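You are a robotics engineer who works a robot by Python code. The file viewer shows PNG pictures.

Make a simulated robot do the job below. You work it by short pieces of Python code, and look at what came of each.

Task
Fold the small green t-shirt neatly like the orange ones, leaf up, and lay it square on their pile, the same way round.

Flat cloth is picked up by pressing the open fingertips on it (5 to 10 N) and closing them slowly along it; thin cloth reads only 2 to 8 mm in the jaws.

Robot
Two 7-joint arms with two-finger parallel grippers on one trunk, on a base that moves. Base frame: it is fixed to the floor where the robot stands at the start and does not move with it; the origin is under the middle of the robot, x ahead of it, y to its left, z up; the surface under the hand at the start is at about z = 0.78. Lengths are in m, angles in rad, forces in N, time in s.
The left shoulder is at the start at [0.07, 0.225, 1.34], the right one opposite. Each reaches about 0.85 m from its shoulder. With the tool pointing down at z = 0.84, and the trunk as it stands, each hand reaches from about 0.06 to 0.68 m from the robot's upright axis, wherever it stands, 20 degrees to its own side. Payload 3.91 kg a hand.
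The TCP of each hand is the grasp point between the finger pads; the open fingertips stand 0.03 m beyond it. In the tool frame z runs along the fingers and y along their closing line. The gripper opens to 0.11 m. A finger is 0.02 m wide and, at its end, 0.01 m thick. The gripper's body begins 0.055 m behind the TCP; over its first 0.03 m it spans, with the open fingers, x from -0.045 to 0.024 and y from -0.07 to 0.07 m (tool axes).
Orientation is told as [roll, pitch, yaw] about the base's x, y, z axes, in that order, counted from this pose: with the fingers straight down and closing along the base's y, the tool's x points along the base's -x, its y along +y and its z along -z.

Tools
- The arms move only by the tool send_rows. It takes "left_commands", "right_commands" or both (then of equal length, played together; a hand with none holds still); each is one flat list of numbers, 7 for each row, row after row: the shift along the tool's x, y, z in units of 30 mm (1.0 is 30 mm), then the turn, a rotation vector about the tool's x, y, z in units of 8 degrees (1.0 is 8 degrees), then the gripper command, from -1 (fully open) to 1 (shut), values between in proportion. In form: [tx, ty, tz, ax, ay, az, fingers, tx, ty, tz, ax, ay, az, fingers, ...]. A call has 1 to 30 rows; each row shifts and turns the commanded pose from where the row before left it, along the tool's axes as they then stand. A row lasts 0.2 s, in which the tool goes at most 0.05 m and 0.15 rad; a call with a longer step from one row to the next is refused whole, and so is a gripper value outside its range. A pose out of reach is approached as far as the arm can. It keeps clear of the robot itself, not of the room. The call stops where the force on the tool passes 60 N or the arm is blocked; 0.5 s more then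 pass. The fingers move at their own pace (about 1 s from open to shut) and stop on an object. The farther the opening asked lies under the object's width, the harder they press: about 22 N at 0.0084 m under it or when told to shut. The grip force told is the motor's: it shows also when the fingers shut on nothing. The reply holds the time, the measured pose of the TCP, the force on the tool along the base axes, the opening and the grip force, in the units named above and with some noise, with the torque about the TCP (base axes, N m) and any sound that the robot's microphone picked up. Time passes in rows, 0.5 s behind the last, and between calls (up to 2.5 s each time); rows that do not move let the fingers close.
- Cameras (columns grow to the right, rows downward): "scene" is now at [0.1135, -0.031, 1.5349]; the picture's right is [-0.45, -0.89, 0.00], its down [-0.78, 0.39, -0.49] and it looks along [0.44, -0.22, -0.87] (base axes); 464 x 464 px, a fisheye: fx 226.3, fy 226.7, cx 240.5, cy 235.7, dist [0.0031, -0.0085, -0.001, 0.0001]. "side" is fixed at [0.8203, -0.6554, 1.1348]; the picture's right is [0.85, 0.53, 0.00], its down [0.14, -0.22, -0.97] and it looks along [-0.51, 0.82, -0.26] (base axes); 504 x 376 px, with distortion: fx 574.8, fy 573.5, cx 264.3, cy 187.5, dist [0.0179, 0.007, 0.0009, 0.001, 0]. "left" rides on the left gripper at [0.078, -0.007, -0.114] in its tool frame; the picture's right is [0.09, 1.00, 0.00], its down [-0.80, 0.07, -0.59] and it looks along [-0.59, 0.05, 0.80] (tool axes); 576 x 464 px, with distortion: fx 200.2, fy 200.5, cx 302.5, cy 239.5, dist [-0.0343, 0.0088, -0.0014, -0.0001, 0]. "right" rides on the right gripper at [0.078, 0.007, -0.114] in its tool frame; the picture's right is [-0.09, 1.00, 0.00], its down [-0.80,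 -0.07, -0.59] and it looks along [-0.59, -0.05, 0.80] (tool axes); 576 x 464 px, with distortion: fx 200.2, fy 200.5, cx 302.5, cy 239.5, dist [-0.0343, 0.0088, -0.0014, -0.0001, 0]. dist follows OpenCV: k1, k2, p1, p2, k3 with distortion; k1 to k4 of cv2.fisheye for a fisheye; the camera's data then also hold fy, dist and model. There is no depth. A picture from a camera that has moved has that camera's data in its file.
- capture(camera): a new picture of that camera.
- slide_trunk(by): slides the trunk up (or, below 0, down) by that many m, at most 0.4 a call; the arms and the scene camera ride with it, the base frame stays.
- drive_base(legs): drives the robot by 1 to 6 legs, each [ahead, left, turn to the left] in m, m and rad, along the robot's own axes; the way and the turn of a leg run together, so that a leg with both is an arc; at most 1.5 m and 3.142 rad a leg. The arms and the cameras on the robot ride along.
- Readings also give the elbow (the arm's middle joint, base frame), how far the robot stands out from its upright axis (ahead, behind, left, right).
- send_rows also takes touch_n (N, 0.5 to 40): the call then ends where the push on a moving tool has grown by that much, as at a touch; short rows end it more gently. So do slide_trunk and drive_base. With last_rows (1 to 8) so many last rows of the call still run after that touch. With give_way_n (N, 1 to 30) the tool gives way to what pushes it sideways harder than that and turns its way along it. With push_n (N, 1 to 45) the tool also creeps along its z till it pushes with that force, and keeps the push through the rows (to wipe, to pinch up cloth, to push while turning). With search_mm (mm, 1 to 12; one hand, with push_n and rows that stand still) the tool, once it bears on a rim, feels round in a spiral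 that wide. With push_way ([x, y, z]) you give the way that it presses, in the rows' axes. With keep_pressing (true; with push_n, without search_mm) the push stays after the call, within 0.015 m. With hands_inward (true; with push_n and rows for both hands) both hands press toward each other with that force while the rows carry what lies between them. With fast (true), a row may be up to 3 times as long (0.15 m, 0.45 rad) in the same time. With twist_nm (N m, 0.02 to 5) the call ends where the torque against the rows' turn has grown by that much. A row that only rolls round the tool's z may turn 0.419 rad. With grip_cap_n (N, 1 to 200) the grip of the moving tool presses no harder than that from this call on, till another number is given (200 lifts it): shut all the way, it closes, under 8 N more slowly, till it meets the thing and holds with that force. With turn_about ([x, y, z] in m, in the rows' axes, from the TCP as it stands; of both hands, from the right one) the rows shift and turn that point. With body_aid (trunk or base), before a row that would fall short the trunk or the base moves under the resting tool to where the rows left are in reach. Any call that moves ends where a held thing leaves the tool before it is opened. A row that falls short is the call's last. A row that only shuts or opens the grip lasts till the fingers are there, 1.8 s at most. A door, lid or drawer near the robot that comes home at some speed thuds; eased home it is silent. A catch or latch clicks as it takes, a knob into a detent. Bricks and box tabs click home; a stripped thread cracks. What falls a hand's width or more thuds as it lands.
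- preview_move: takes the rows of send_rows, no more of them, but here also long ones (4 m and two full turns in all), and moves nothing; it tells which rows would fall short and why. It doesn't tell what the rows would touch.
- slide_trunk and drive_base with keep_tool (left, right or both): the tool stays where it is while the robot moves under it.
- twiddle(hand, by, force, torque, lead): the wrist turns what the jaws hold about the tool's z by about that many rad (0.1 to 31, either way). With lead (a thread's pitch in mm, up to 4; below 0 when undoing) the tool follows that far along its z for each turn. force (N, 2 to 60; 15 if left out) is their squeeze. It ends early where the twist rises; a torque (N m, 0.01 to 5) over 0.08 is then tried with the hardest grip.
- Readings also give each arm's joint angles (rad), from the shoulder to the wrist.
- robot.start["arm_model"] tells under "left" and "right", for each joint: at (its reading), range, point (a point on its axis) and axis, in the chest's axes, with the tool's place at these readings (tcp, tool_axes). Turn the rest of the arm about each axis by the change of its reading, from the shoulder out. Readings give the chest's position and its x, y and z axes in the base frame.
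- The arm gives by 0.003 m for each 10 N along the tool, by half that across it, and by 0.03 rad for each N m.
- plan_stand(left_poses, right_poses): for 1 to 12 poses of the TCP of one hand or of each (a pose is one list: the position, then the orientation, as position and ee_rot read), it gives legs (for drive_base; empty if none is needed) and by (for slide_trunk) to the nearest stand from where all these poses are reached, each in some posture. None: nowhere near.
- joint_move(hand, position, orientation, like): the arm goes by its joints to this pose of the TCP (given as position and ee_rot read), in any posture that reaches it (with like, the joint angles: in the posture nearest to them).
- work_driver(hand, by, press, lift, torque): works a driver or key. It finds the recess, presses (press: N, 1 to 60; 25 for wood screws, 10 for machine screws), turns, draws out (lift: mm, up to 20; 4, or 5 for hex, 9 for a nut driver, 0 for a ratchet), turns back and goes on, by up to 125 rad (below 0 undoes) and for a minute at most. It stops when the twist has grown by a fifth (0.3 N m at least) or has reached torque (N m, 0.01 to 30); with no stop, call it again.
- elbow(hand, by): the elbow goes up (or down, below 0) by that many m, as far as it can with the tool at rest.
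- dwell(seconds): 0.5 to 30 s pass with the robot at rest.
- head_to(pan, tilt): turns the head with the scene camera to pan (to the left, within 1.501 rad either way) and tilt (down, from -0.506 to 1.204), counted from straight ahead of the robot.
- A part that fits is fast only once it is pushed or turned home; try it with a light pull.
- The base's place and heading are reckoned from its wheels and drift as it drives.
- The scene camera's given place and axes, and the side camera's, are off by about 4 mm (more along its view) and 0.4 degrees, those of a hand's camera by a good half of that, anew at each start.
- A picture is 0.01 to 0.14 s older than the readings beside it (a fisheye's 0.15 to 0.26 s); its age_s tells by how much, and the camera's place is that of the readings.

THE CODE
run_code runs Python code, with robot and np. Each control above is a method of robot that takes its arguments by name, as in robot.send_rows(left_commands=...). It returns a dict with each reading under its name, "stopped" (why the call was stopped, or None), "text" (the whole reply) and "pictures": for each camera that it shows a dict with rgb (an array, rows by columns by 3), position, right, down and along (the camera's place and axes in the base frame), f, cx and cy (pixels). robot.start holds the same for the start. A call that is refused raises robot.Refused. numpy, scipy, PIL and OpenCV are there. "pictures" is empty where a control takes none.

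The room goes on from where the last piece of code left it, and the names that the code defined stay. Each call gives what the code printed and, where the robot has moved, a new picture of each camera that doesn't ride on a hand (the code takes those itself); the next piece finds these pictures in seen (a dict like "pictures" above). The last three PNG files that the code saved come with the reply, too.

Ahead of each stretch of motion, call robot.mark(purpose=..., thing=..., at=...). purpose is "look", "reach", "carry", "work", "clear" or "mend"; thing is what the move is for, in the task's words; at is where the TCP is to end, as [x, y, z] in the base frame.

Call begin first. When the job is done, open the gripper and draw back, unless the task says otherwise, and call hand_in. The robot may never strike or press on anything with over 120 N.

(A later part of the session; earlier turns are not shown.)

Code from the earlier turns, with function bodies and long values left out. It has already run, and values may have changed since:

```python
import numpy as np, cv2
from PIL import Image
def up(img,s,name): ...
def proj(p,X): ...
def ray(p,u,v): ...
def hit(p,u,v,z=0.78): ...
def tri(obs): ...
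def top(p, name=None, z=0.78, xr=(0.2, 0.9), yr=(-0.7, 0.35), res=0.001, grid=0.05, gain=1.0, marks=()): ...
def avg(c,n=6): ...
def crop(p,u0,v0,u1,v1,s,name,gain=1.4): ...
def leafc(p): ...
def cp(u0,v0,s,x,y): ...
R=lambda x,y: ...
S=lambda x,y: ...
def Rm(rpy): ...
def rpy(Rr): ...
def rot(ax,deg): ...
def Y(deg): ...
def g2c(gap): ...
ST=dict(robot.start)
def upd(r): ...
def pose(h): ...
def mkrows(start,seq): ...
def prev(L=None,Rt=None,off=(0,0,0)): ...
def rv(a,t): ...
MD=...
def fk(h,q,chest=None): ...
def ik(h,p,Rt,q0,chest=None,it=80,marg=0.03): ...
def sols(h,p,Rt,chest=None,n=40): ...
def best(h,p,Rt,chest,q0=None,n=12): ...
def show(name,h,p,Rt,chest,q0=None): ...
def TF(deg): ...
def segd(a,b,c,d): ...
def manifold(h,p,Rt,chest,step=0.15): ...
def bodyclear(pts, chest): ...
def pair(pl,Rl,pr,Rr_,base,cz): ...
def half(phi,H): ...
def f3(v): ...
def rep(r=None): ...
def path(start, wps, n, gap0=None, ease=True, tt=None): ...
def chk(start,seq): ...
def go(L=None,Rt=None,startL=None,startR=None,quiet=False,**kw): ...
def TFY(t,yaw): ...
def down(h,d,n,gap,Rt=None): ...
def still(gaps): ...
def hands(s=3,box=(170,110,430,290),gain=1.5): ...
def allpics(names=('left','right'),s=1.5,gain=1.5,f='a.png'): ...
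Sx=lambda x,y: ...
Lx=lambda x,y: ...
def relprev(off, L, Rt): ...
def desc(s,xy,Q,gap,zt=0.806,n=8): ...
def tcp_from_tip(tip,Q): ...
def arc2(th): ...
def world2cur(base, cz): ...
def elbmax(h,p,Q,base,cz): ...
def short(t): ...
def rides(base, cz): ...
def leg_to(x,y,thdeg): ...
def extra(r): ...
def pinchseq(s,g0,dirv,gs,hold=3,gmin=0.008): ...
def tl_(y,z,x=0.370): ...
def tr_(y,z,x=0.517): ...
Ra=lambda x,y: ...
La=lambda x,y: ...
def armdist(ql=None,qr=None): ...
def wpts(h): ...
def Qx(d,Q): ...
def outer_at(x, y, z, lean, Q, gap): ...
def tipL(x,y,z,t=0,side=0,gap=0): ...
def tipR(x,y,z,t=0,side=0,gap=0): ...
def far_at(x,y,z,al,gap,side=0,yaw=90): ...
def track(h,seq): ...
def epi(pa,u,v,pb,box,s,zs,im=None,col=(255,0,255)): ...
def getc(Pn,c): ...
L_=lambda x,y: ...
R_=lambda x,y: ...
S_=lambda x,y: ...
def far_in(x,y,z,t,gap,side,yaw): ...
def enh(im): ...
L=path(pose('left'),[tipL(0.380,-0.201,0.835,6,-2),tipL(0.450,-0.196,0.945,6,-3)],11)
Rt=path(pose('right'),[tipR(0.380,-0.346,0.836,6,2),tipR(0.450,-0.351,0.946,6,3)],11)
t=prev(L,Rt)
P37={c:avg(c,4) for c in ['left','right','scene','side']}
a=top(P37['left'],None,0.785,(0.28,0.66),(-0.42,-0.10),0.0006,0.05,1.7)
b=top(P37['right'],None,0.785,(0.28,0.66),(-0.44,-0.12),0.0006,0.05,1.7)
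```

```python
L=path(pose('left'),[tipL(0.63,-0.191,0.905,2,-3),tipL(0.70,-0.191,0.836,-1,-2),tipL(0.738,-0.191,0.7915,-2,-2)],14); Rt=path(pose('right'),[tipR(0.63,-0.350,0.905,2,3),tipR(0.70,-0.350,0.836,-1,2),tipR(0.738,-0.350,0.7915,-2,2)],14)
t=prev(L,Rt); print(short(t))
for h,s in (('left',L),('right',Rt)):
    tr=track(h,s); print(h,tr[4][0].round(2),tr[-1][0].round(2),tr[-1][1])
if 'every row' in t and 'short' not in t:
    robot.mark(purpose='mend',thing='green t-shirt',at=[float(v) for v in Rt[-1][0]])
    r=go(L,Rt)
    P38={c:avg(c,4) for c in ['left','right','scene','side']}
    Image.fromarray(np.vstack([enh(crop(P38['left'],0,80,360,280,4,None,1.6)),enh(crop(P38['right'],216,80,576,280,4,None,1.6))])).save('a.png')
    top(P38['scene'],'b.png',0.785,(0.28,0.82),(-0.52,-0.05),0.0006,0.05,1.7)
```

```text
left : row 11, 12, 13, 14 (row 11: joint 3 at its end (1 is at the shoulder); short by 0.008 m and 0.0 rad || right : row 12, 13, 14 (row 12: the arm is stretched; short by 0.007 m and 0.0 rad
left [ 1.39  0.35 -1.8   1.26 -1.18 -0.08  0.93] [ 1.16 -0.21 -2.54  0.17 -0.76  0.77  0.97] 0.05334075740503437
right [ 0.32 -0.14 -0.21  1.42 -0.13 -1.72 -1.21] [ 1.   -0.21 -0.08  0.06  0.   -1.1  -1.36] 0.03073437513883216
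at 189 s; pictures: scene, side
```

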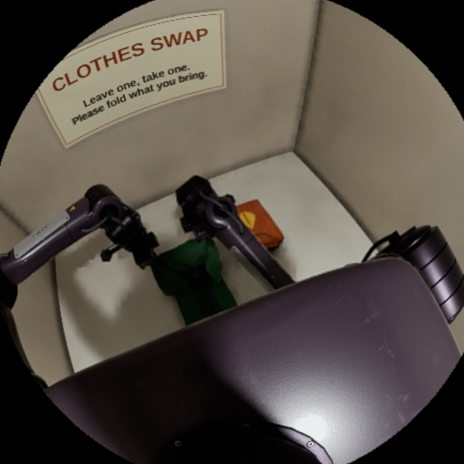

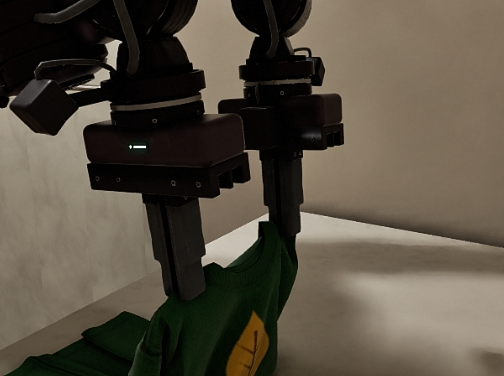

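```python
def lay(off=0.0,t_=-2):
    sl=(pose('left')[0]+[off,0,0],pose('left')[1]); sr=(pose('right')[0]+[off,0,0],pose('right')[1])
    L=path(sl,[tipL(0.69,-0.191,0.865,1,-2),tipL(0.742,-0.191,0.7915,t_,-2)],11); Rt=path(sr,[tipR(0.69,-0.350,0.865,1,2),tipR(0.742,-0.350,0.7915,t_,2)],11)
    return L,Rt
for off in (0.06,0.07,0.08,0.09):
    L,Rt=lay(off); print(off,short(prev(L,Rt,(off,0,0))))
```

```text
0.06 every row is in reach
0.07 every row is in reach
0.08 every row is in reach
0.09 every row is in reach
at 189 s; pictures: scene, side
```

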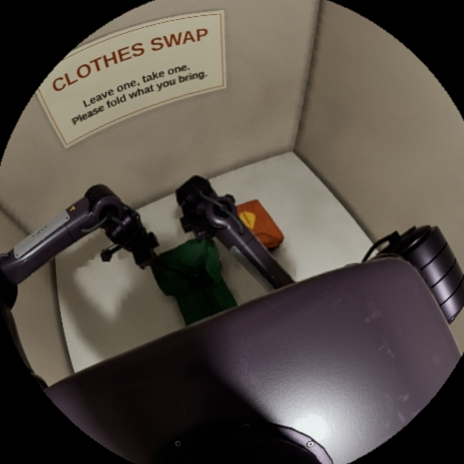

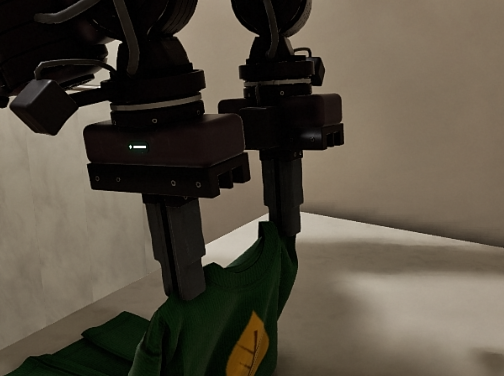

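```python
robot.mark(purpose='mend',thing='green t-shirt',at=[0.743,-0.351,0.8215])
r=robot.drive_base(legs=[[0.07,0,0]]); rep(r); extra(r)
L,Rt=lay(0.0); t=prev(L,Rt); print(short(t))
if 'every row' in t and 'short' not in t and not r['stopped']:
    r=go(L,Rt)
P38={c:avg(c,4) for c in ['left','right','scene','side']}
Image.fromarray(np.vstack([enh(crop(P38['left'],0,80,360,280,4,None,1.6)),enh(crop(P38['right'],216,80,576,280,4,None,1.6))])).save('a.png')
top(P38['scene'],'b.png',0.785,(0.28,0.82),(-0.52,-0.05),0.0006,0.05,1.7)
```

```text
left [ 0.6256 -0.1911  0.9723] [  5.7  -2.8 -89.7] F [ 1.4 -0.5  0.6] gap 0.0034 21.0 q [ 1.42  0.51 -1.76  1.7  -1.24 -0.24  1.18] elb [0.502, 0.081, 1.306]
right [ 0.6275 -0.3483  0.9724] [-5.2 -2.9 90.6] F [-0.5  1.3 -2. ] gap 0.0034 22.0 q [ 0.1  -0.09 -0.3   1.8  -0.13 -1.82 -1.15] elb [0.281, -0.465, 1.055]
t 190.2 base [0.1607, -0.2705, -0.008] chest [0.1658, -0.2719, 1.3521] out [0.52, 0.26, 0.42, 0.28]
>> ['stops so far: 1']
every row is in reach
>> left joints allow a turn about the tool's z of: [4.014, -2.269] | right joints allow a turn about the tool's z of: [0.698, -2.618] | stops so far: 1
left [ 0.7439 -0.1899  0.8216] [ -1.8  -2.  -89.9] F [ 1.2 -2.5  0.3] gap 0.0034 21.6 q [ 1.14 -0.19 -2.21  0.22 -0.99  0.44  0.67] elb [0.494, -0.119, 1.217]
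right [ 0.7431 -0.3509  0.8213] [ 1.8 -2.3 90.2] F [-0.9 -1.  -1.7] gap 0.0034 21.9 q [ 0.59 -0.15 -0.19  0.72 -0.13 -1.35 -1.21] elb [0.414, -0.45, 1.115]
t 193.5 base [0.1607, -0.2705, -0.008] chest [0.1671, -0.2723, 1.3521] out [0.64, 0.26, 0.29, 0.29]
at 194 s; pictures: scene, side, a.png, b.png
```

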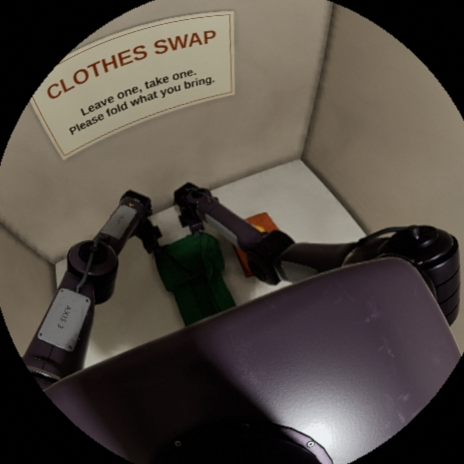

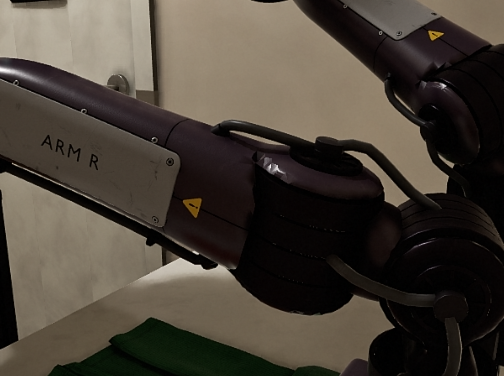

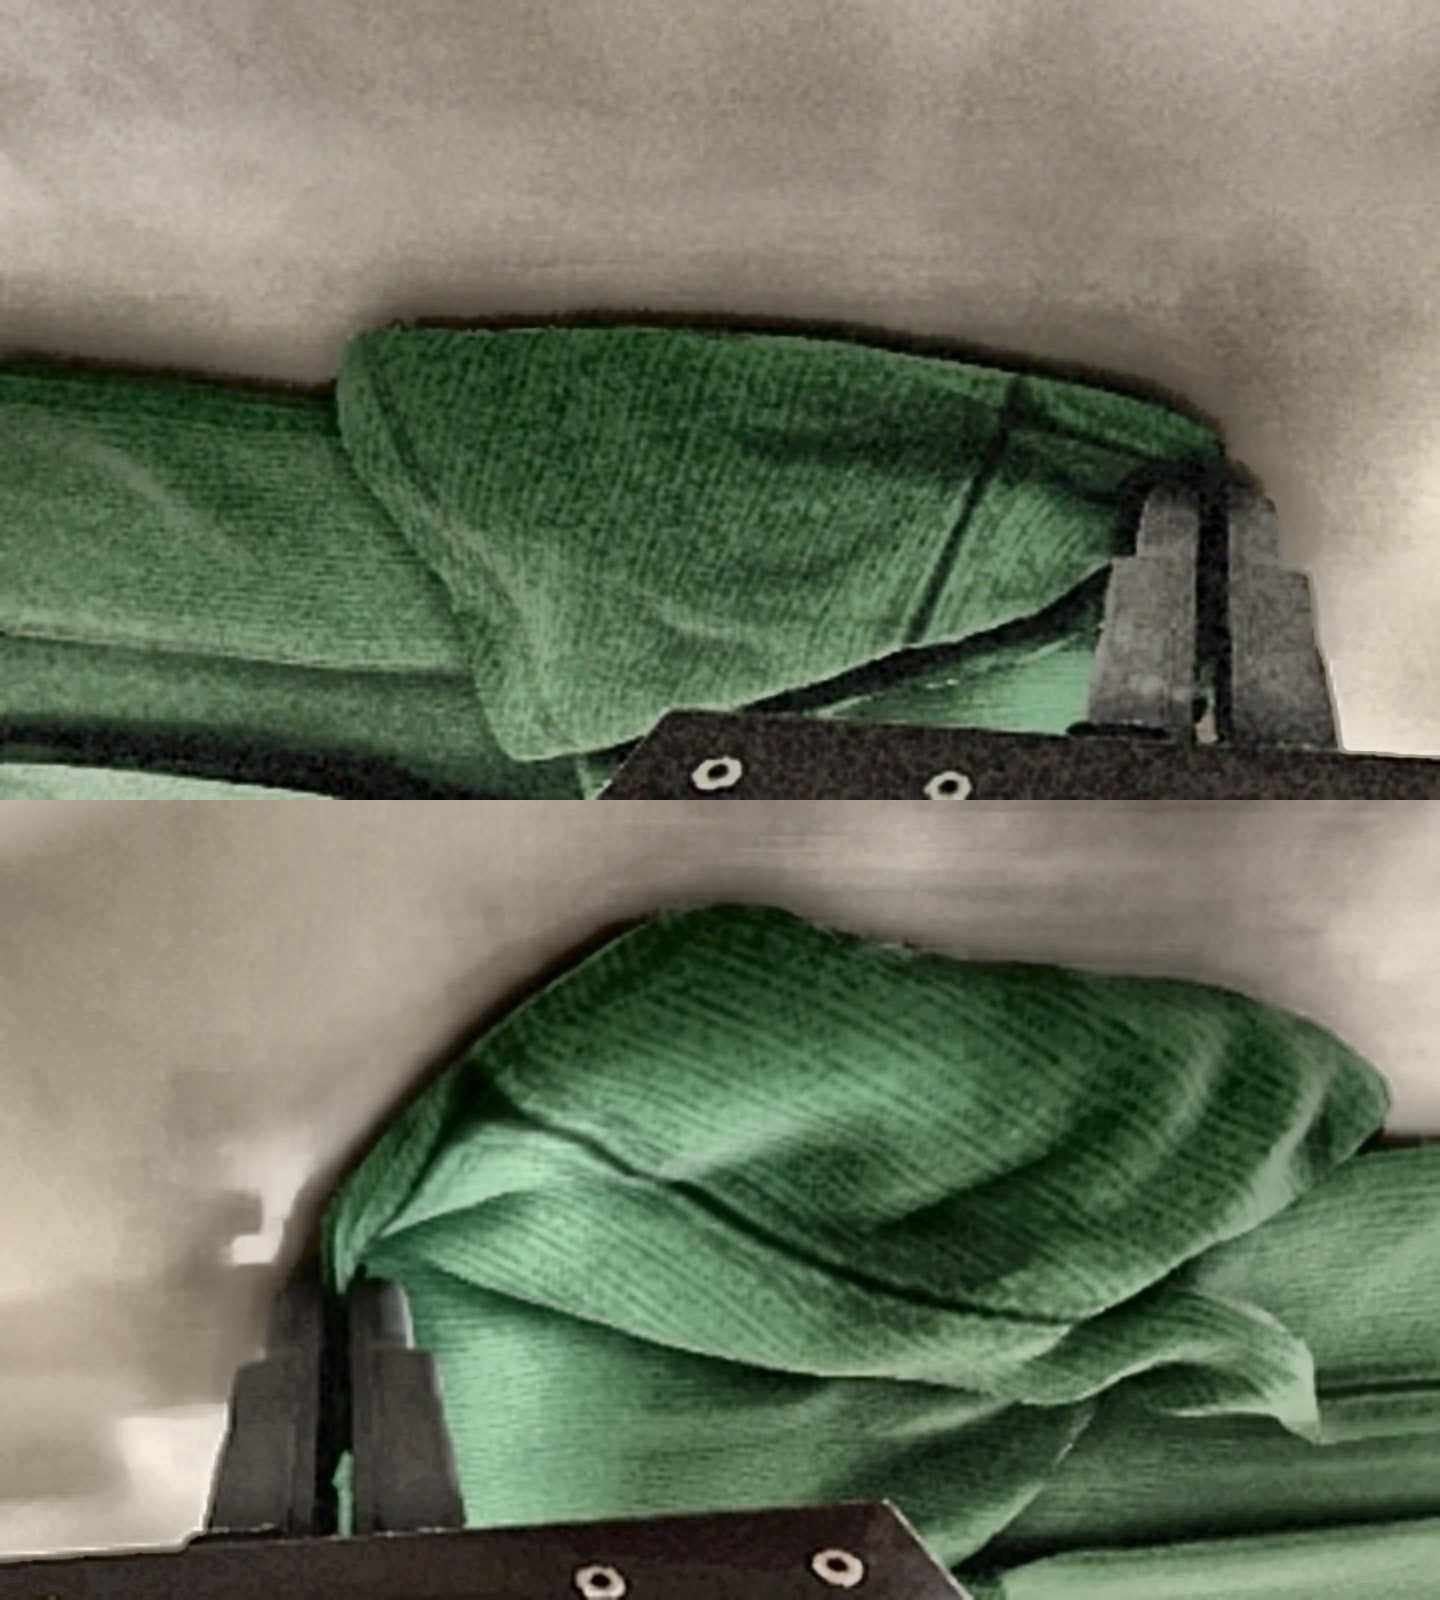

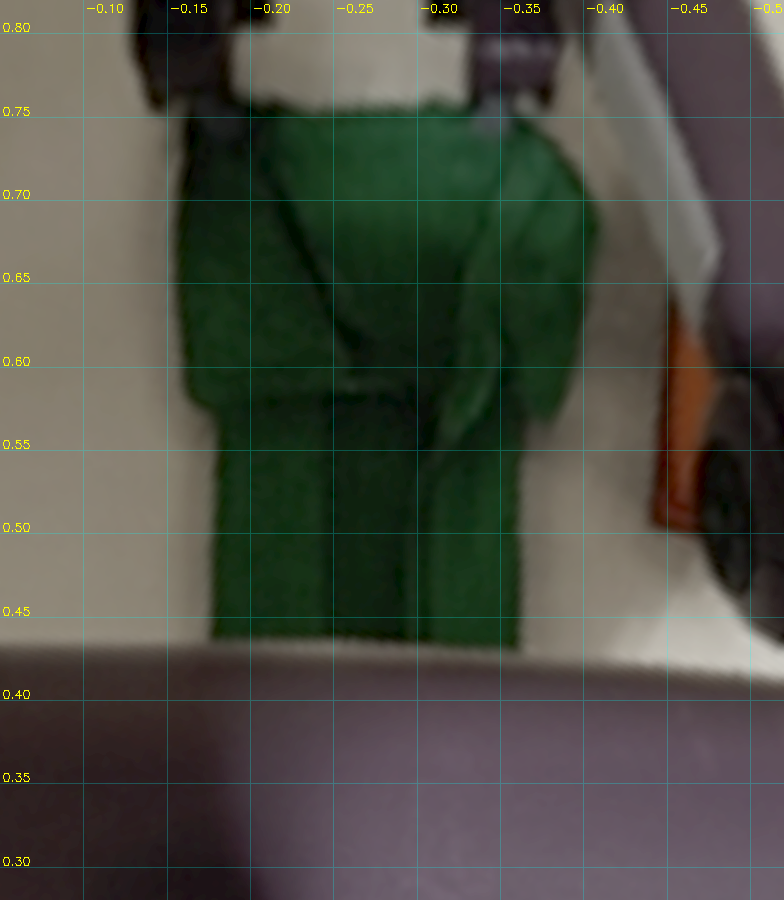

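```python
P38={c:avg(c,8) for c in ['left','right','scene']}
a=top(P38['left'],None,0.787,(0.50,0.79),(-0.31,-0.12),0.0003,0.02,1.9)
b=top(P38['right'],None,0.790,(0.50,0.79),(-0.46,-0.27),0.0003,0.02,1.9)
Image.fromarray(np.hstack([a,b])).save('a.png')
crop(P38['right'],176,0,576,280,4,'b.png',1.8)
print(ST['left joints allow a turn about the tool\'s z of'] if 'left joints allow a turn about the tool\'s z of' in ST else [k for k in ST])
print({h:MD[h]['rg'].round(2).tolist() for h in MD})
```

```text
[4.014, -2.269]
{'left': [[-1.15, 2.97], [-0.4, 2.57], [-2.57, 2.57], [0.03, 2.51], [-1.47, 1.47], [-2.01, 2.01], [-3.0, 3.0]], 'right': [[-1.15, 2.97], [-0.4, 2.57], [-2.57, 2.57], [0.03, 2.51], [-1.47, 1.47], [-2.01, 2.01], [-3.0, 3.0]]}
at 194 s; pictures: a.png, b.png
```

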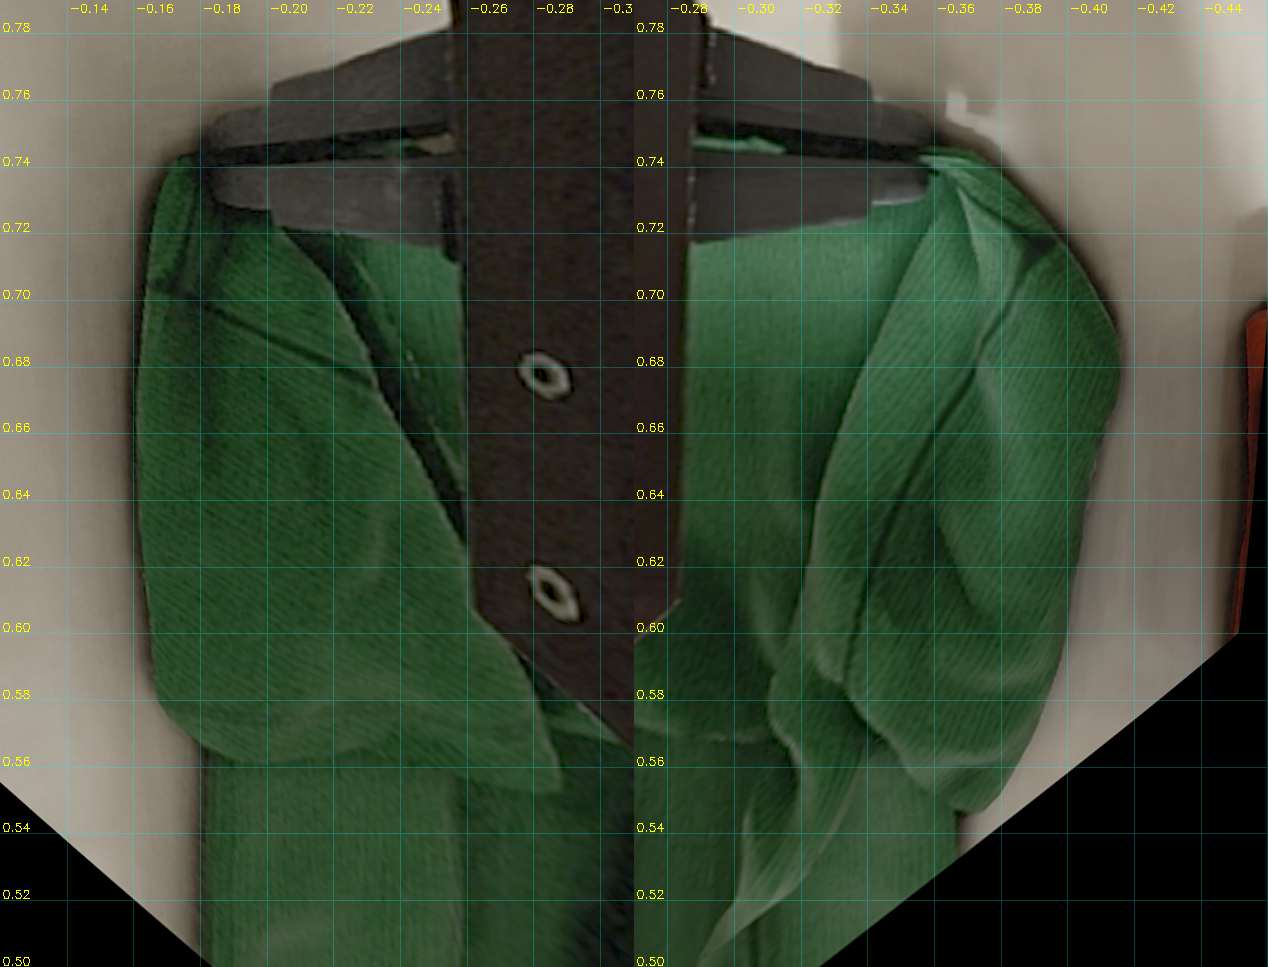

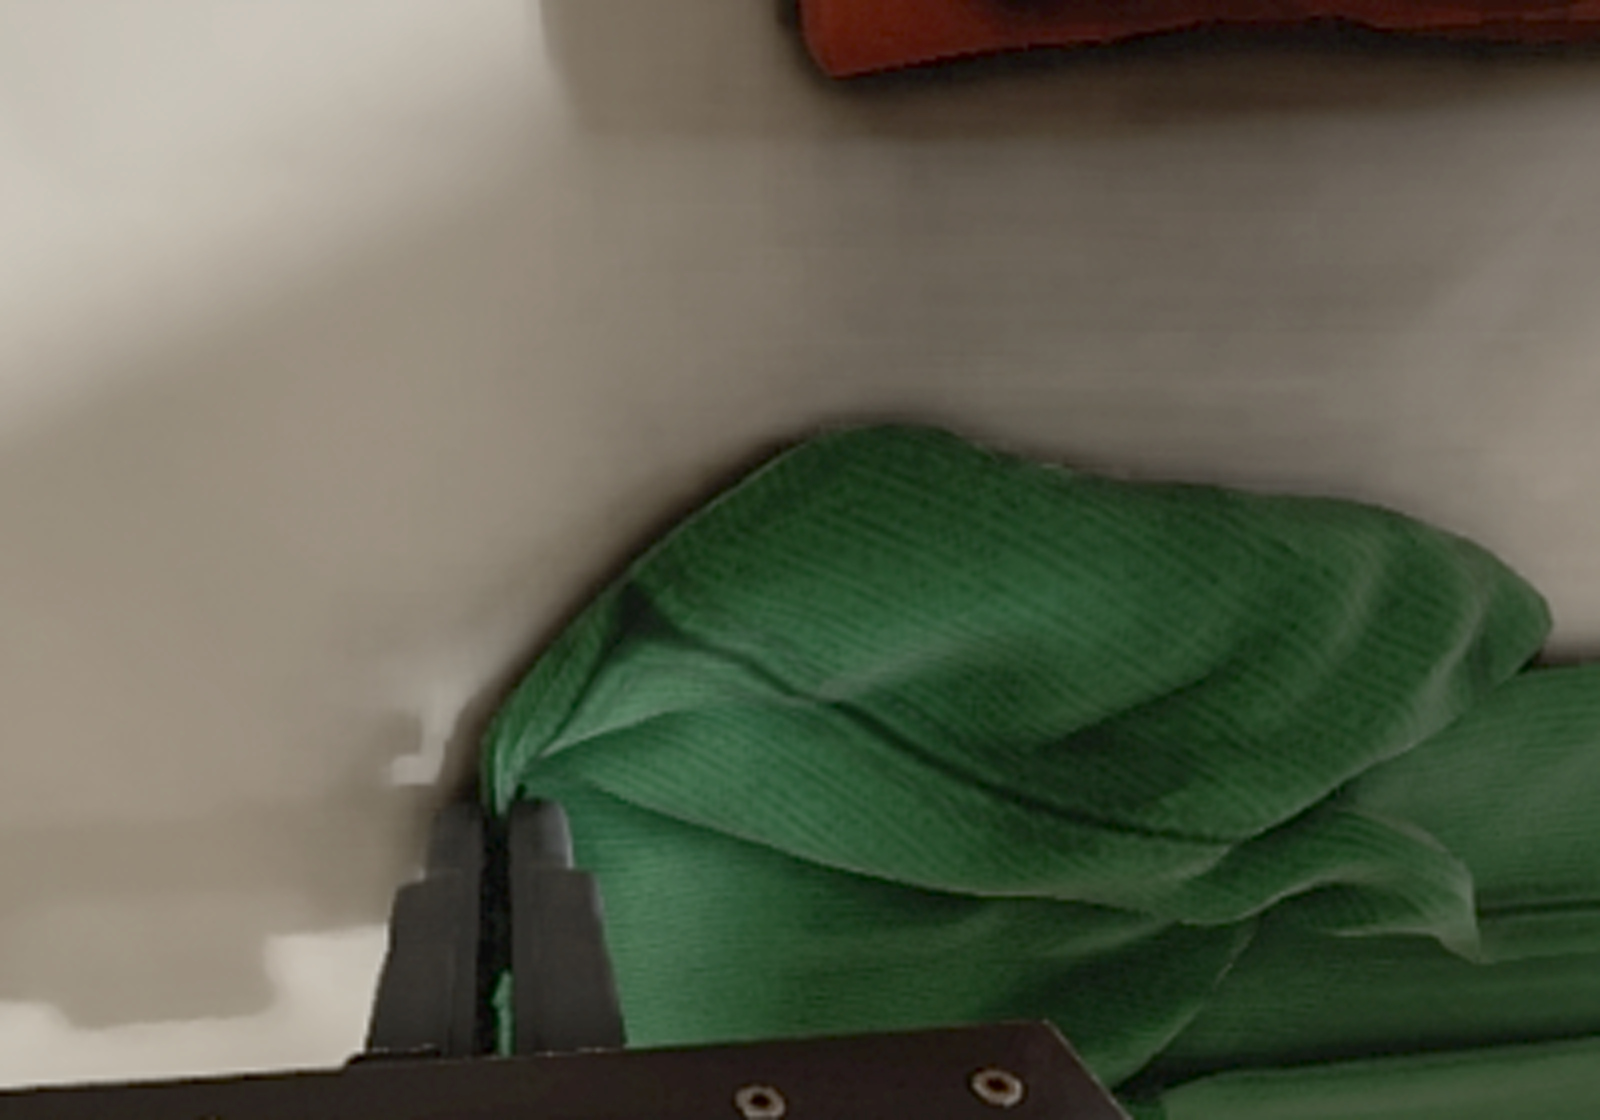

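```python
def edge(F,ddeg,tau,gap,yaw,cmd=None):
    # F: inner finger's inner tip edge; ddeg: heading of the outer finger; tau>0 outer finger lower
    d=np.array([np.cos(np.radians(ddeg)),np.sin(np.radians(ddeg)),0.]); Q=rot(np.cross([0,0,1.],d),tau)@Y(yaw)
    e=Q[:,1]*np.sign(Q[:,1]@d); assert abs(Q[:,1]@d)>0.8
    return tcp_from_tip(np.array(F,float)+e*gap/2,Q),Q,(gap if cmd is None else cmd)
pl,pr=pose('left'),pose('right')
L=[(pl[0],pl[1],0.010),(pl[0]+[0,0,0.001],pl[1],0.018),(pl[0]+[-0.001,0,0.004],pl[1],0.020)]
Rt=[(pr[0],pr[1],0.010),(pr[0]+[0,0,0.001],pr[1],0.018),(pr[0]+[-0.001,0,0.004],pr[1],0.020)]
L+=path(L[-1][:2],[tipL(0.735,-0.188,0.83,0,-2,0.022),edge((0.66,-0.18,0.85),135,5,0.035,-135),edge((0.597,-0.181,0.822),100,9,0.04,-170)],17,gap0=0.02)
Rt+=path(Rt[-1][:2],[tipR(0.738,-0.353,0.835,0,2,0.022),edge((0.68,-0.41,0.90),-145,3,0.028,125),edge((0.62,-0.48,0.915),-110,3,0.03,160)],17,gap0=0.02)
print(chk(pl,L),chk(pr,Rt)); print(short(prev(L,Rt)))
L2=L+path(L[-1][:2],[edge((0.597,-0.181,0.7895),100,15,0.004,-170)],2)
L2+=path(L2[-1][:2],[edge((0.63,-0.25,0.855),125,0,0.004,-145),edge((0.664,-0.328,0.797),150,-10,0.004,-120)],7)
print('left carry',short(prev(L2)))
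R2=Rt+path(Rt[-1][:2],[edge((0.61,-0.38,0.786),-103,5,0.03,167)],3)
R2+=path(R2[-1][:2],[edge((0.62,-0.35,0.87),-107,0,0.004,163),edge((0.635,-0.28,0.80),-112,-5,0.004,158),edge((0.645,-0.23,0.80),-112,-5,0.02,158)],7)
print('right carry',short(prev(None,R2)))
for h,s in (('left',L2),('right',R2)):
    tr=track(h,s)
    for i in (19,22,25,-1): print(h,i,tr[i][0].round(2),round(tr[i][1],4),fk(h,tr[i][0])[2][3].round(3))
print(armdist(track('left',L2)[-1][0],track('right',Rt)[-1][0]))
```

```text
(np.float64(0.01840523474260883), np.float64(0.10813429077073672)) (np.float64(0.018967058021847852), np.float64(0.0959786167391239))
every row is in reach
left carry left : row 28, 29 (row 28: the arm would meet the other arm; short by 0.033 m and 0.122 rad
right carry every row is in reach
left 19 [ 1.33  0.56 -2.08  1.59 -0.79 -0.16 -0.4 ] 0.0 [0.488 0.098 1.278]
left 22 [ 1.27  0.53 -2.05  1.53 -0.71 -0.15 -0.38] 0.0 [0.488 0.089 1.262]
left 25 [ 1.3   0.11 -1.89  1.18 -1.18 -0.11  0.22] 0.0002 [ 0.522 -0.033  1.264]
left -1 [ 1.3  -0.37 -2.54  0.62 -0.87  0.58  0.77] 0.0242 [ 0.495 -0.166  1.26 ]
right 19 [ 0.12 -0.27  0.37  1.78 -0.84 -1.9  -2.34] 0.0001 [ 0.289 -0.423  1.064]
right 22 [ 0.07  0.02 -0.12  1.42 -0.79 -1.41 -2.02] 0.0001 [ 0.276 -0.5    1.053]
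right 25 [ 0.13 -0.15 -0.13  1.55 -0.79 -1.75 -1.93] 0.0 [ 0.293 -0.449  1.059]
right -1 [ 0.45 -0.18 -0.56  0.95 -0.53 -1.48 -1.67] 0.0 [ 0.378 -0.431  1.094]
0.169
at 194 s; pictures: scene, side
```

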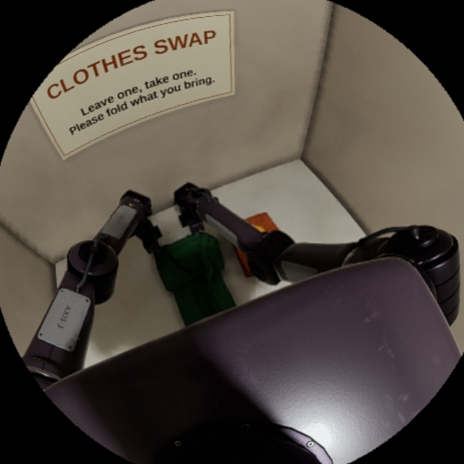

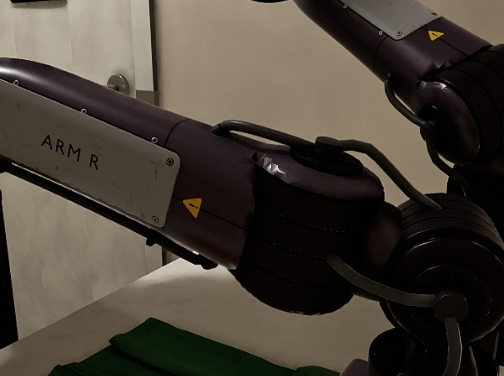

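```python
pl,pr=pose('left'),pose('right')
L=[(pl[0],pl[1],0.012),(pl[0]+[0,0,0.001],pl[1],0.020),(pl[0]+[-0.001,0,0.004],pl[1],0.020)]
Rt=[(pr[0],pr[1],0.012),(pr[0]+[0,0,0.001],pr[1],0.020),(pr[0]+[-0.001,0,0.004],pr[1],0.020)]
L+=path(L[-1][:2],[tipL(0.735,-0.188,0.83,0,-2,0.022),edge((0.66,-0.18,0.85),135,5,0.035,-135),edge((0.597,-0.181,0.818),100,9,0.04,-170)],16,gap0=0.02)
Rt+=path(Rt[-1][:2],[tipR(0.738,-0.353,0.835,0,2,0.022),edge((0.685,-0.40,0.882),-145,4,0.028,125),edge((0.63,-0.475,0.888),-112,6,0.03,158)],16,gap0=0.02)
t=prev(L,Rt); print(short(t))
if 'every row' in t and 'short' not in t:
    robot.mark(purpose='mend',thing='green t-shirt',at=[float(v) for v in L[-1][0]])
    r=go(L,Rt)
    P39={c:avg(c,5) for c in ['left','right','scene']}
    Image.fromarray(np.vstack([crop(P39['left'],100,40,500,280,3,None,1.8),crop(P39['right'],0,40,400,280,3,None,1.6)])).save('a.png')
    a=top(P39['left'],None,0.789,(0.54,0.80),(-0.33,-0.12),0.0003,0.02,1.9)
    b=top(P39['right'],None,0.790,(0.54,0.80),(-0.48,-0.27),0.0003,0.02,1.9)
    Image.fromarray(np.hstack([a,b])).save('b.png')
```

```text
every row is in reach
>> left joints allow a turn about the tool's z of: [2.793, -6.109] | right joints allow a turn about the tool's z of: [2.443, 0.0] | stops so far: 1
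left [ 0.5927 -0.1573  0.845 ] [   8.8   -0.3 -169.8] F [ 1.  -0.1  1.5] gap 0.0403 0.1 q [ 1.36  0.52 -2.14  1.58 -0.75 -0.13 -0.37] elb [0.494, 0.087, 1.284]
right [ 0.6235 -0.4916  0.9174] [ -5.7  -0.2 157.9] F [ 0.8  0.1 -2.4] gap 0.0286 0.1 q [ 0.06 -0.18  0.25  1.74 -0.48 -1.76 -2.53] elb [0.269, -0.449, 1.056]
t 203.8 base [0.1607, -0.2705, -0.008] chest [0.1662, -0.2721, 1.3523] out [0.55, 0.26, 0.44, 0.3]
at 204 s; pictures: scene, side, a.png, b.png
```

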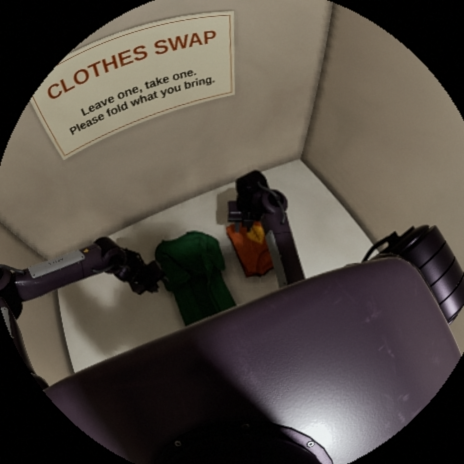

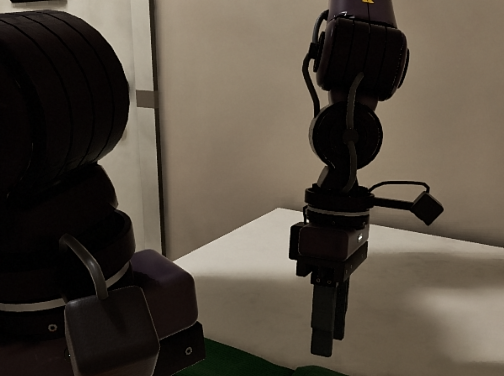

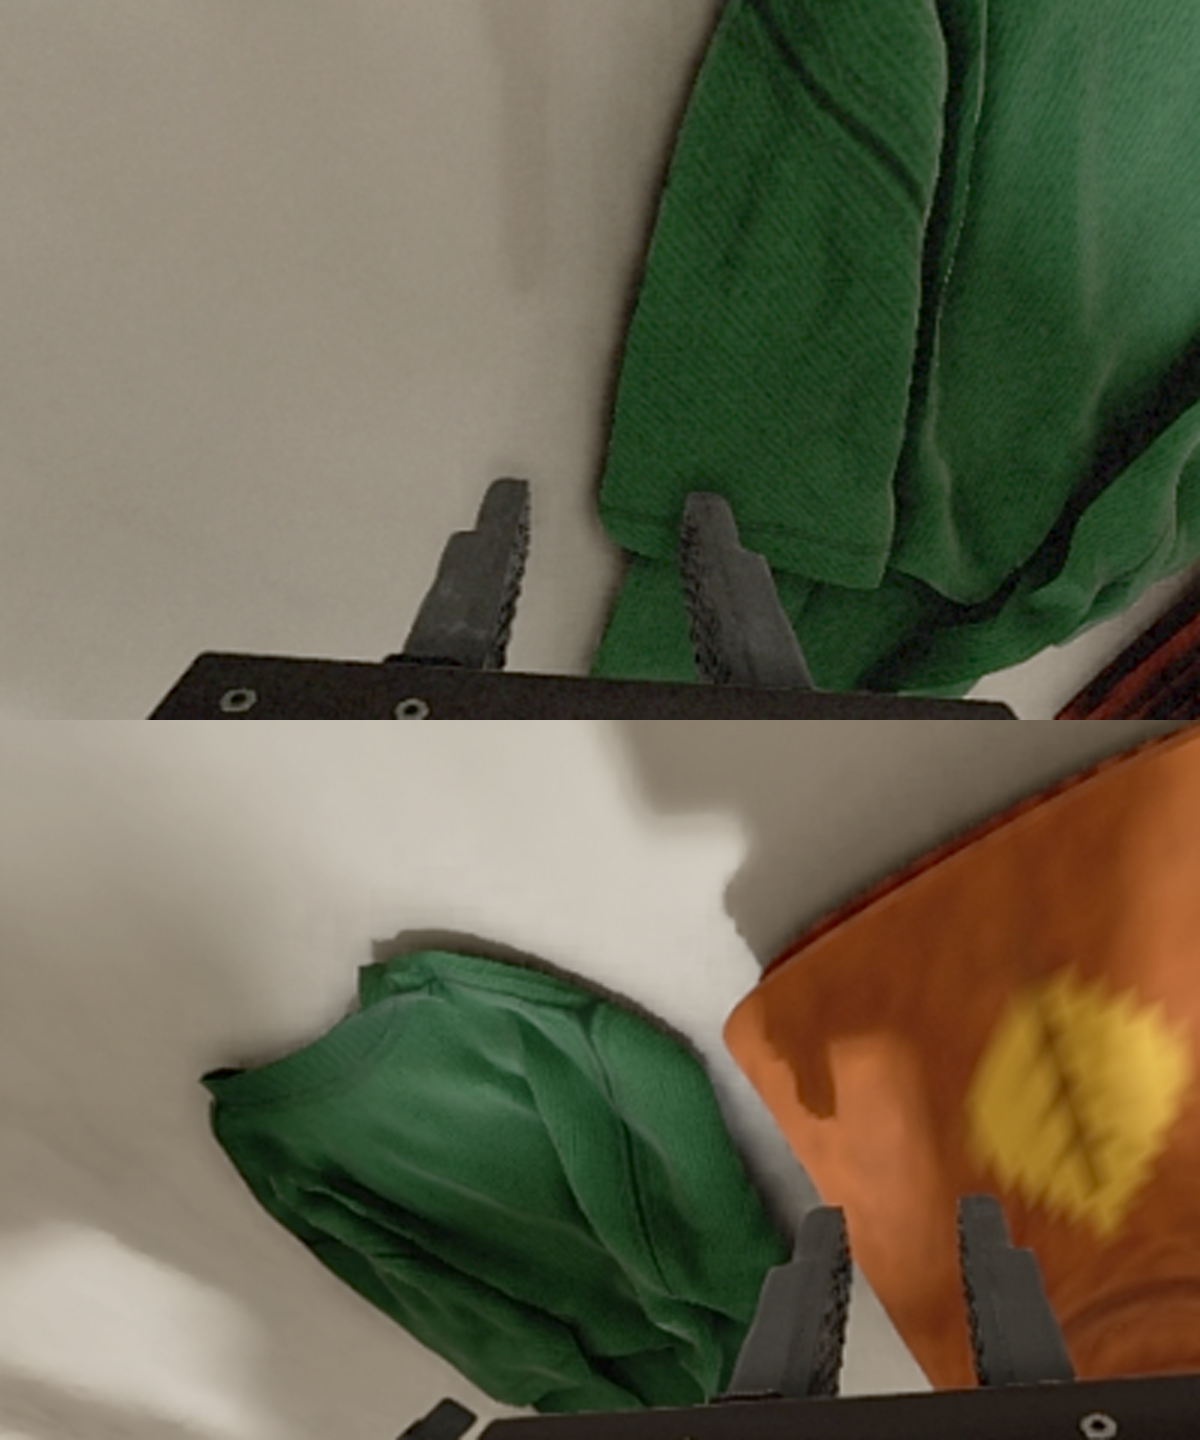

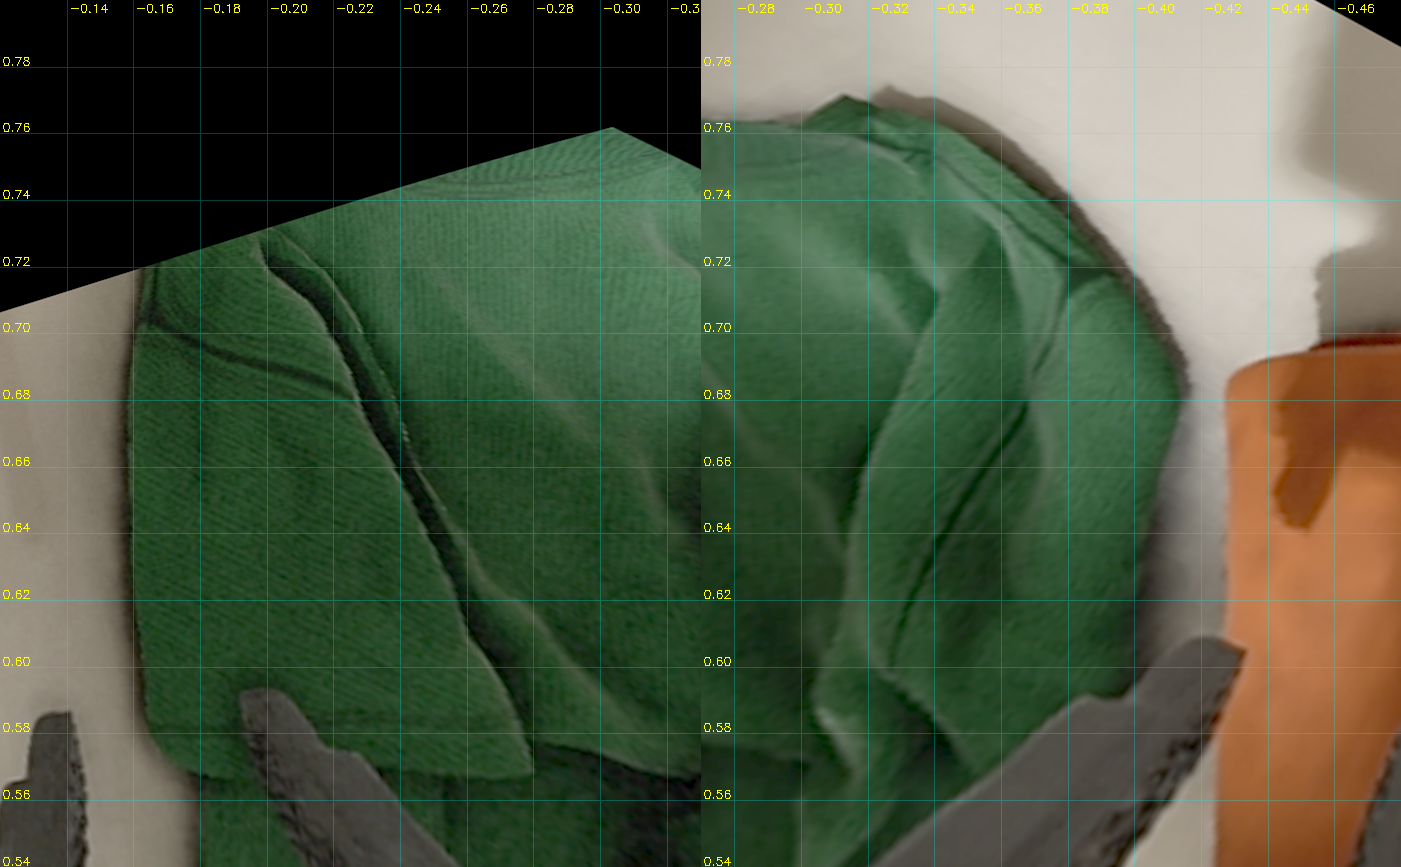

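```python
F=[0.598,-0.179,0.7895]
L=path(pose('left'),[edge(F,100,9,0.04,-170)],5)
gs=[0.033,0.026,0.019,0.012,0,0,0,0]; taus=[9.5,11,13,15,15,15,15,15]; zs=[0.7895,0.7893,0.7888,0.788,0.7875,0.7875,0.7875,0.7875]
for i,(g,ta,z) in enumerate(zip(gs,taus,zs)):
    gl=max(0.004,([0.04]+gs)[i]*0.5+g*0.5); L.append(edge([F[0],F[1],z],100,ta,gl,-170,cmd=g))
    print(round(gl,3),round(z-(gl+0.01)*np.sin(np.radians(ta)),4),end=' | ')
t=prev(L); print(short(t))
if 'every row' in t and 'short' not in t:
    robot.mark(purpose='mend',thing='green t-shirt',at=[float(v) for v in L[-1][0]])
    r=go(L)
    P40={c:avg(c,5) for c in ['left','right']}
    crop(P40['left'],160,60,440,280,4,'a.png',1.8)
    for ta in (5,0,-5):
        L2=path(pose('left'),[edge((0.612,-0.205,0.835),112,10,0.004,-158,0),edge((0.635,-0.26,0.853),130,3,0.004,-140,0),edge((0.664,-0.326,0.798),148,ta,0.004,-122,0)],14)
        print(ta,short(prev(L2)))
```

```text
0.037 0.7818 | 0.029 0.7818 | 0.022 0.7815 | 0.015 0.7814 | 0.006 0.7834 | 0.004 0.7839 | 0.004 0.7839 | 0.004 0.7839 | every row is in reach
>> left joints allow a turn about the tool's z of: [2.793, -5.411] | stops so far: 1
left [ 0.5967 -0.1695  0.8165] [  15.3    0.  -170.4] F [ 3.  -0.6  2.2] gap 0.002 22.0 q [ 1.27  0.53 -2.14  1.5  -0.59 -0.1  -0.47] elb [0.486, 0.089, 1.261]
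right [ 0.6235 -0.4914  0.9174] [ -5.7  -0.2 157.9] F [ 0.8  0.1 -2.5] gap 0.0286 0.1 q [ 0.06 -0.18  0.25  1.74 -0.48 -1.76 -2.53] elb [0.27, -0.449, 1.056]
t 206.4 base [0.1607, -0.2705, -0.008] chest [0.1661, -0.272, 1.3523] out [0.55, 0.26, 0.44, 0.3]
5 every row is in reach
0 every row is in reach
-5 left : row 13 (row 13: the arm would meet the robot's body; short by 0.004 m and 0.017 rad
at 206 s; pictures: scene, side, a.png
```

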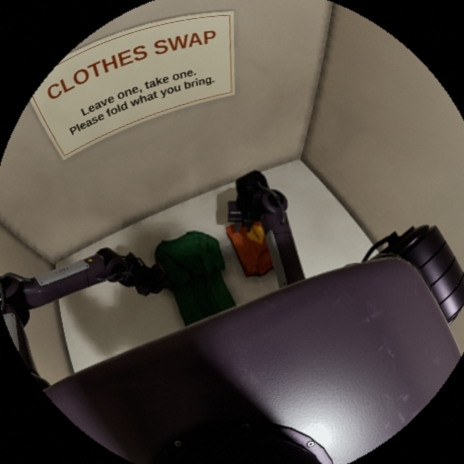

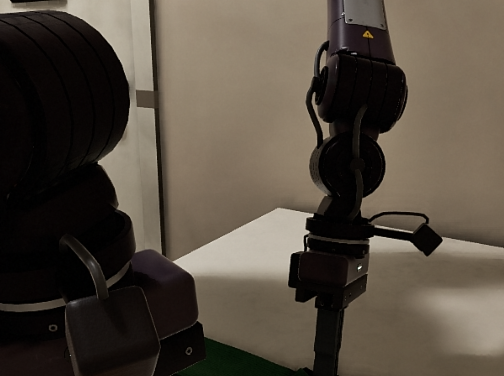

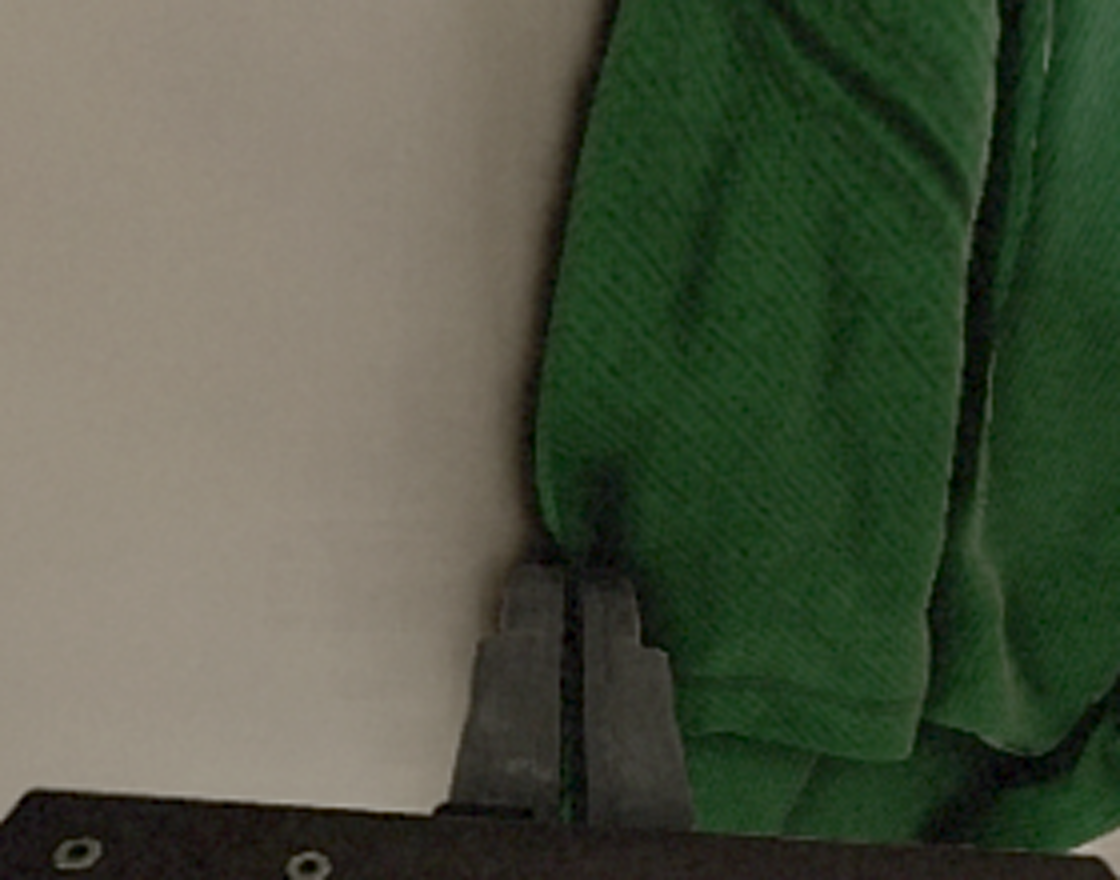

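```python
L=path(pose('left'),[edge((0.610,-0.200,0.828),110,11,0.004,-160,0),edge((0.635,-0.255,0.858),128,5,0.004,-142,0)],8)
t=prev(L); print(short(t))
if 'every row' in t and 'short' not in t:
    robot.mark(purpose='mend',thing='green t-shirt',at=[0.660,-0.324,0.828])
    r=go(L)
    P41={c:avg(c,5) for c in ['left','right','scene']}
    Image.fromarray(np.vstack([crop(P41['left'],140,40,480,280,3,None,1.8),crop(P41['right'],0,60,340,280,3,None,1.8)])).save('a.png')
    top(P41['scene'],'b.png',0.787,(0.42,0.82),(-0.48,-0.08),0.0005,0.05,1.8)
```

```text
every row is in reach
>> left joints allow a turn about the tool's z of: [3.665, -3.142] | stops so far: 1
left [ 0.6319 -0.2519  0.8869] [   4.8    0.2 -141.9] F [ 0.7 -0.2  1. ] gap 0.002 22.2 q [ 1.34  0.24 -1.93  1.38 -1.04 -0.17  0.23] elb [0.52, 0.005, 1.274]
right [ 0.6235 -0.4918  0.9174] [ -5.7  -0.2 157.9] F [ 0.9  0.3 -2.3] gap 0.0286 0.2 q [ 0.06 -0.18  0.25  1.74 -0.48 -1.76 -2.53] elb [0.27, -0.449, 1.055]
t 208.5 base [0.1607, -0.2705, -0.008] chest [0.1663, -0.2726, 1.3516] out [0.55, 0.26, 0.35, 0.3]
at 209 s; pictures: scene, side, a.png, b.png
```

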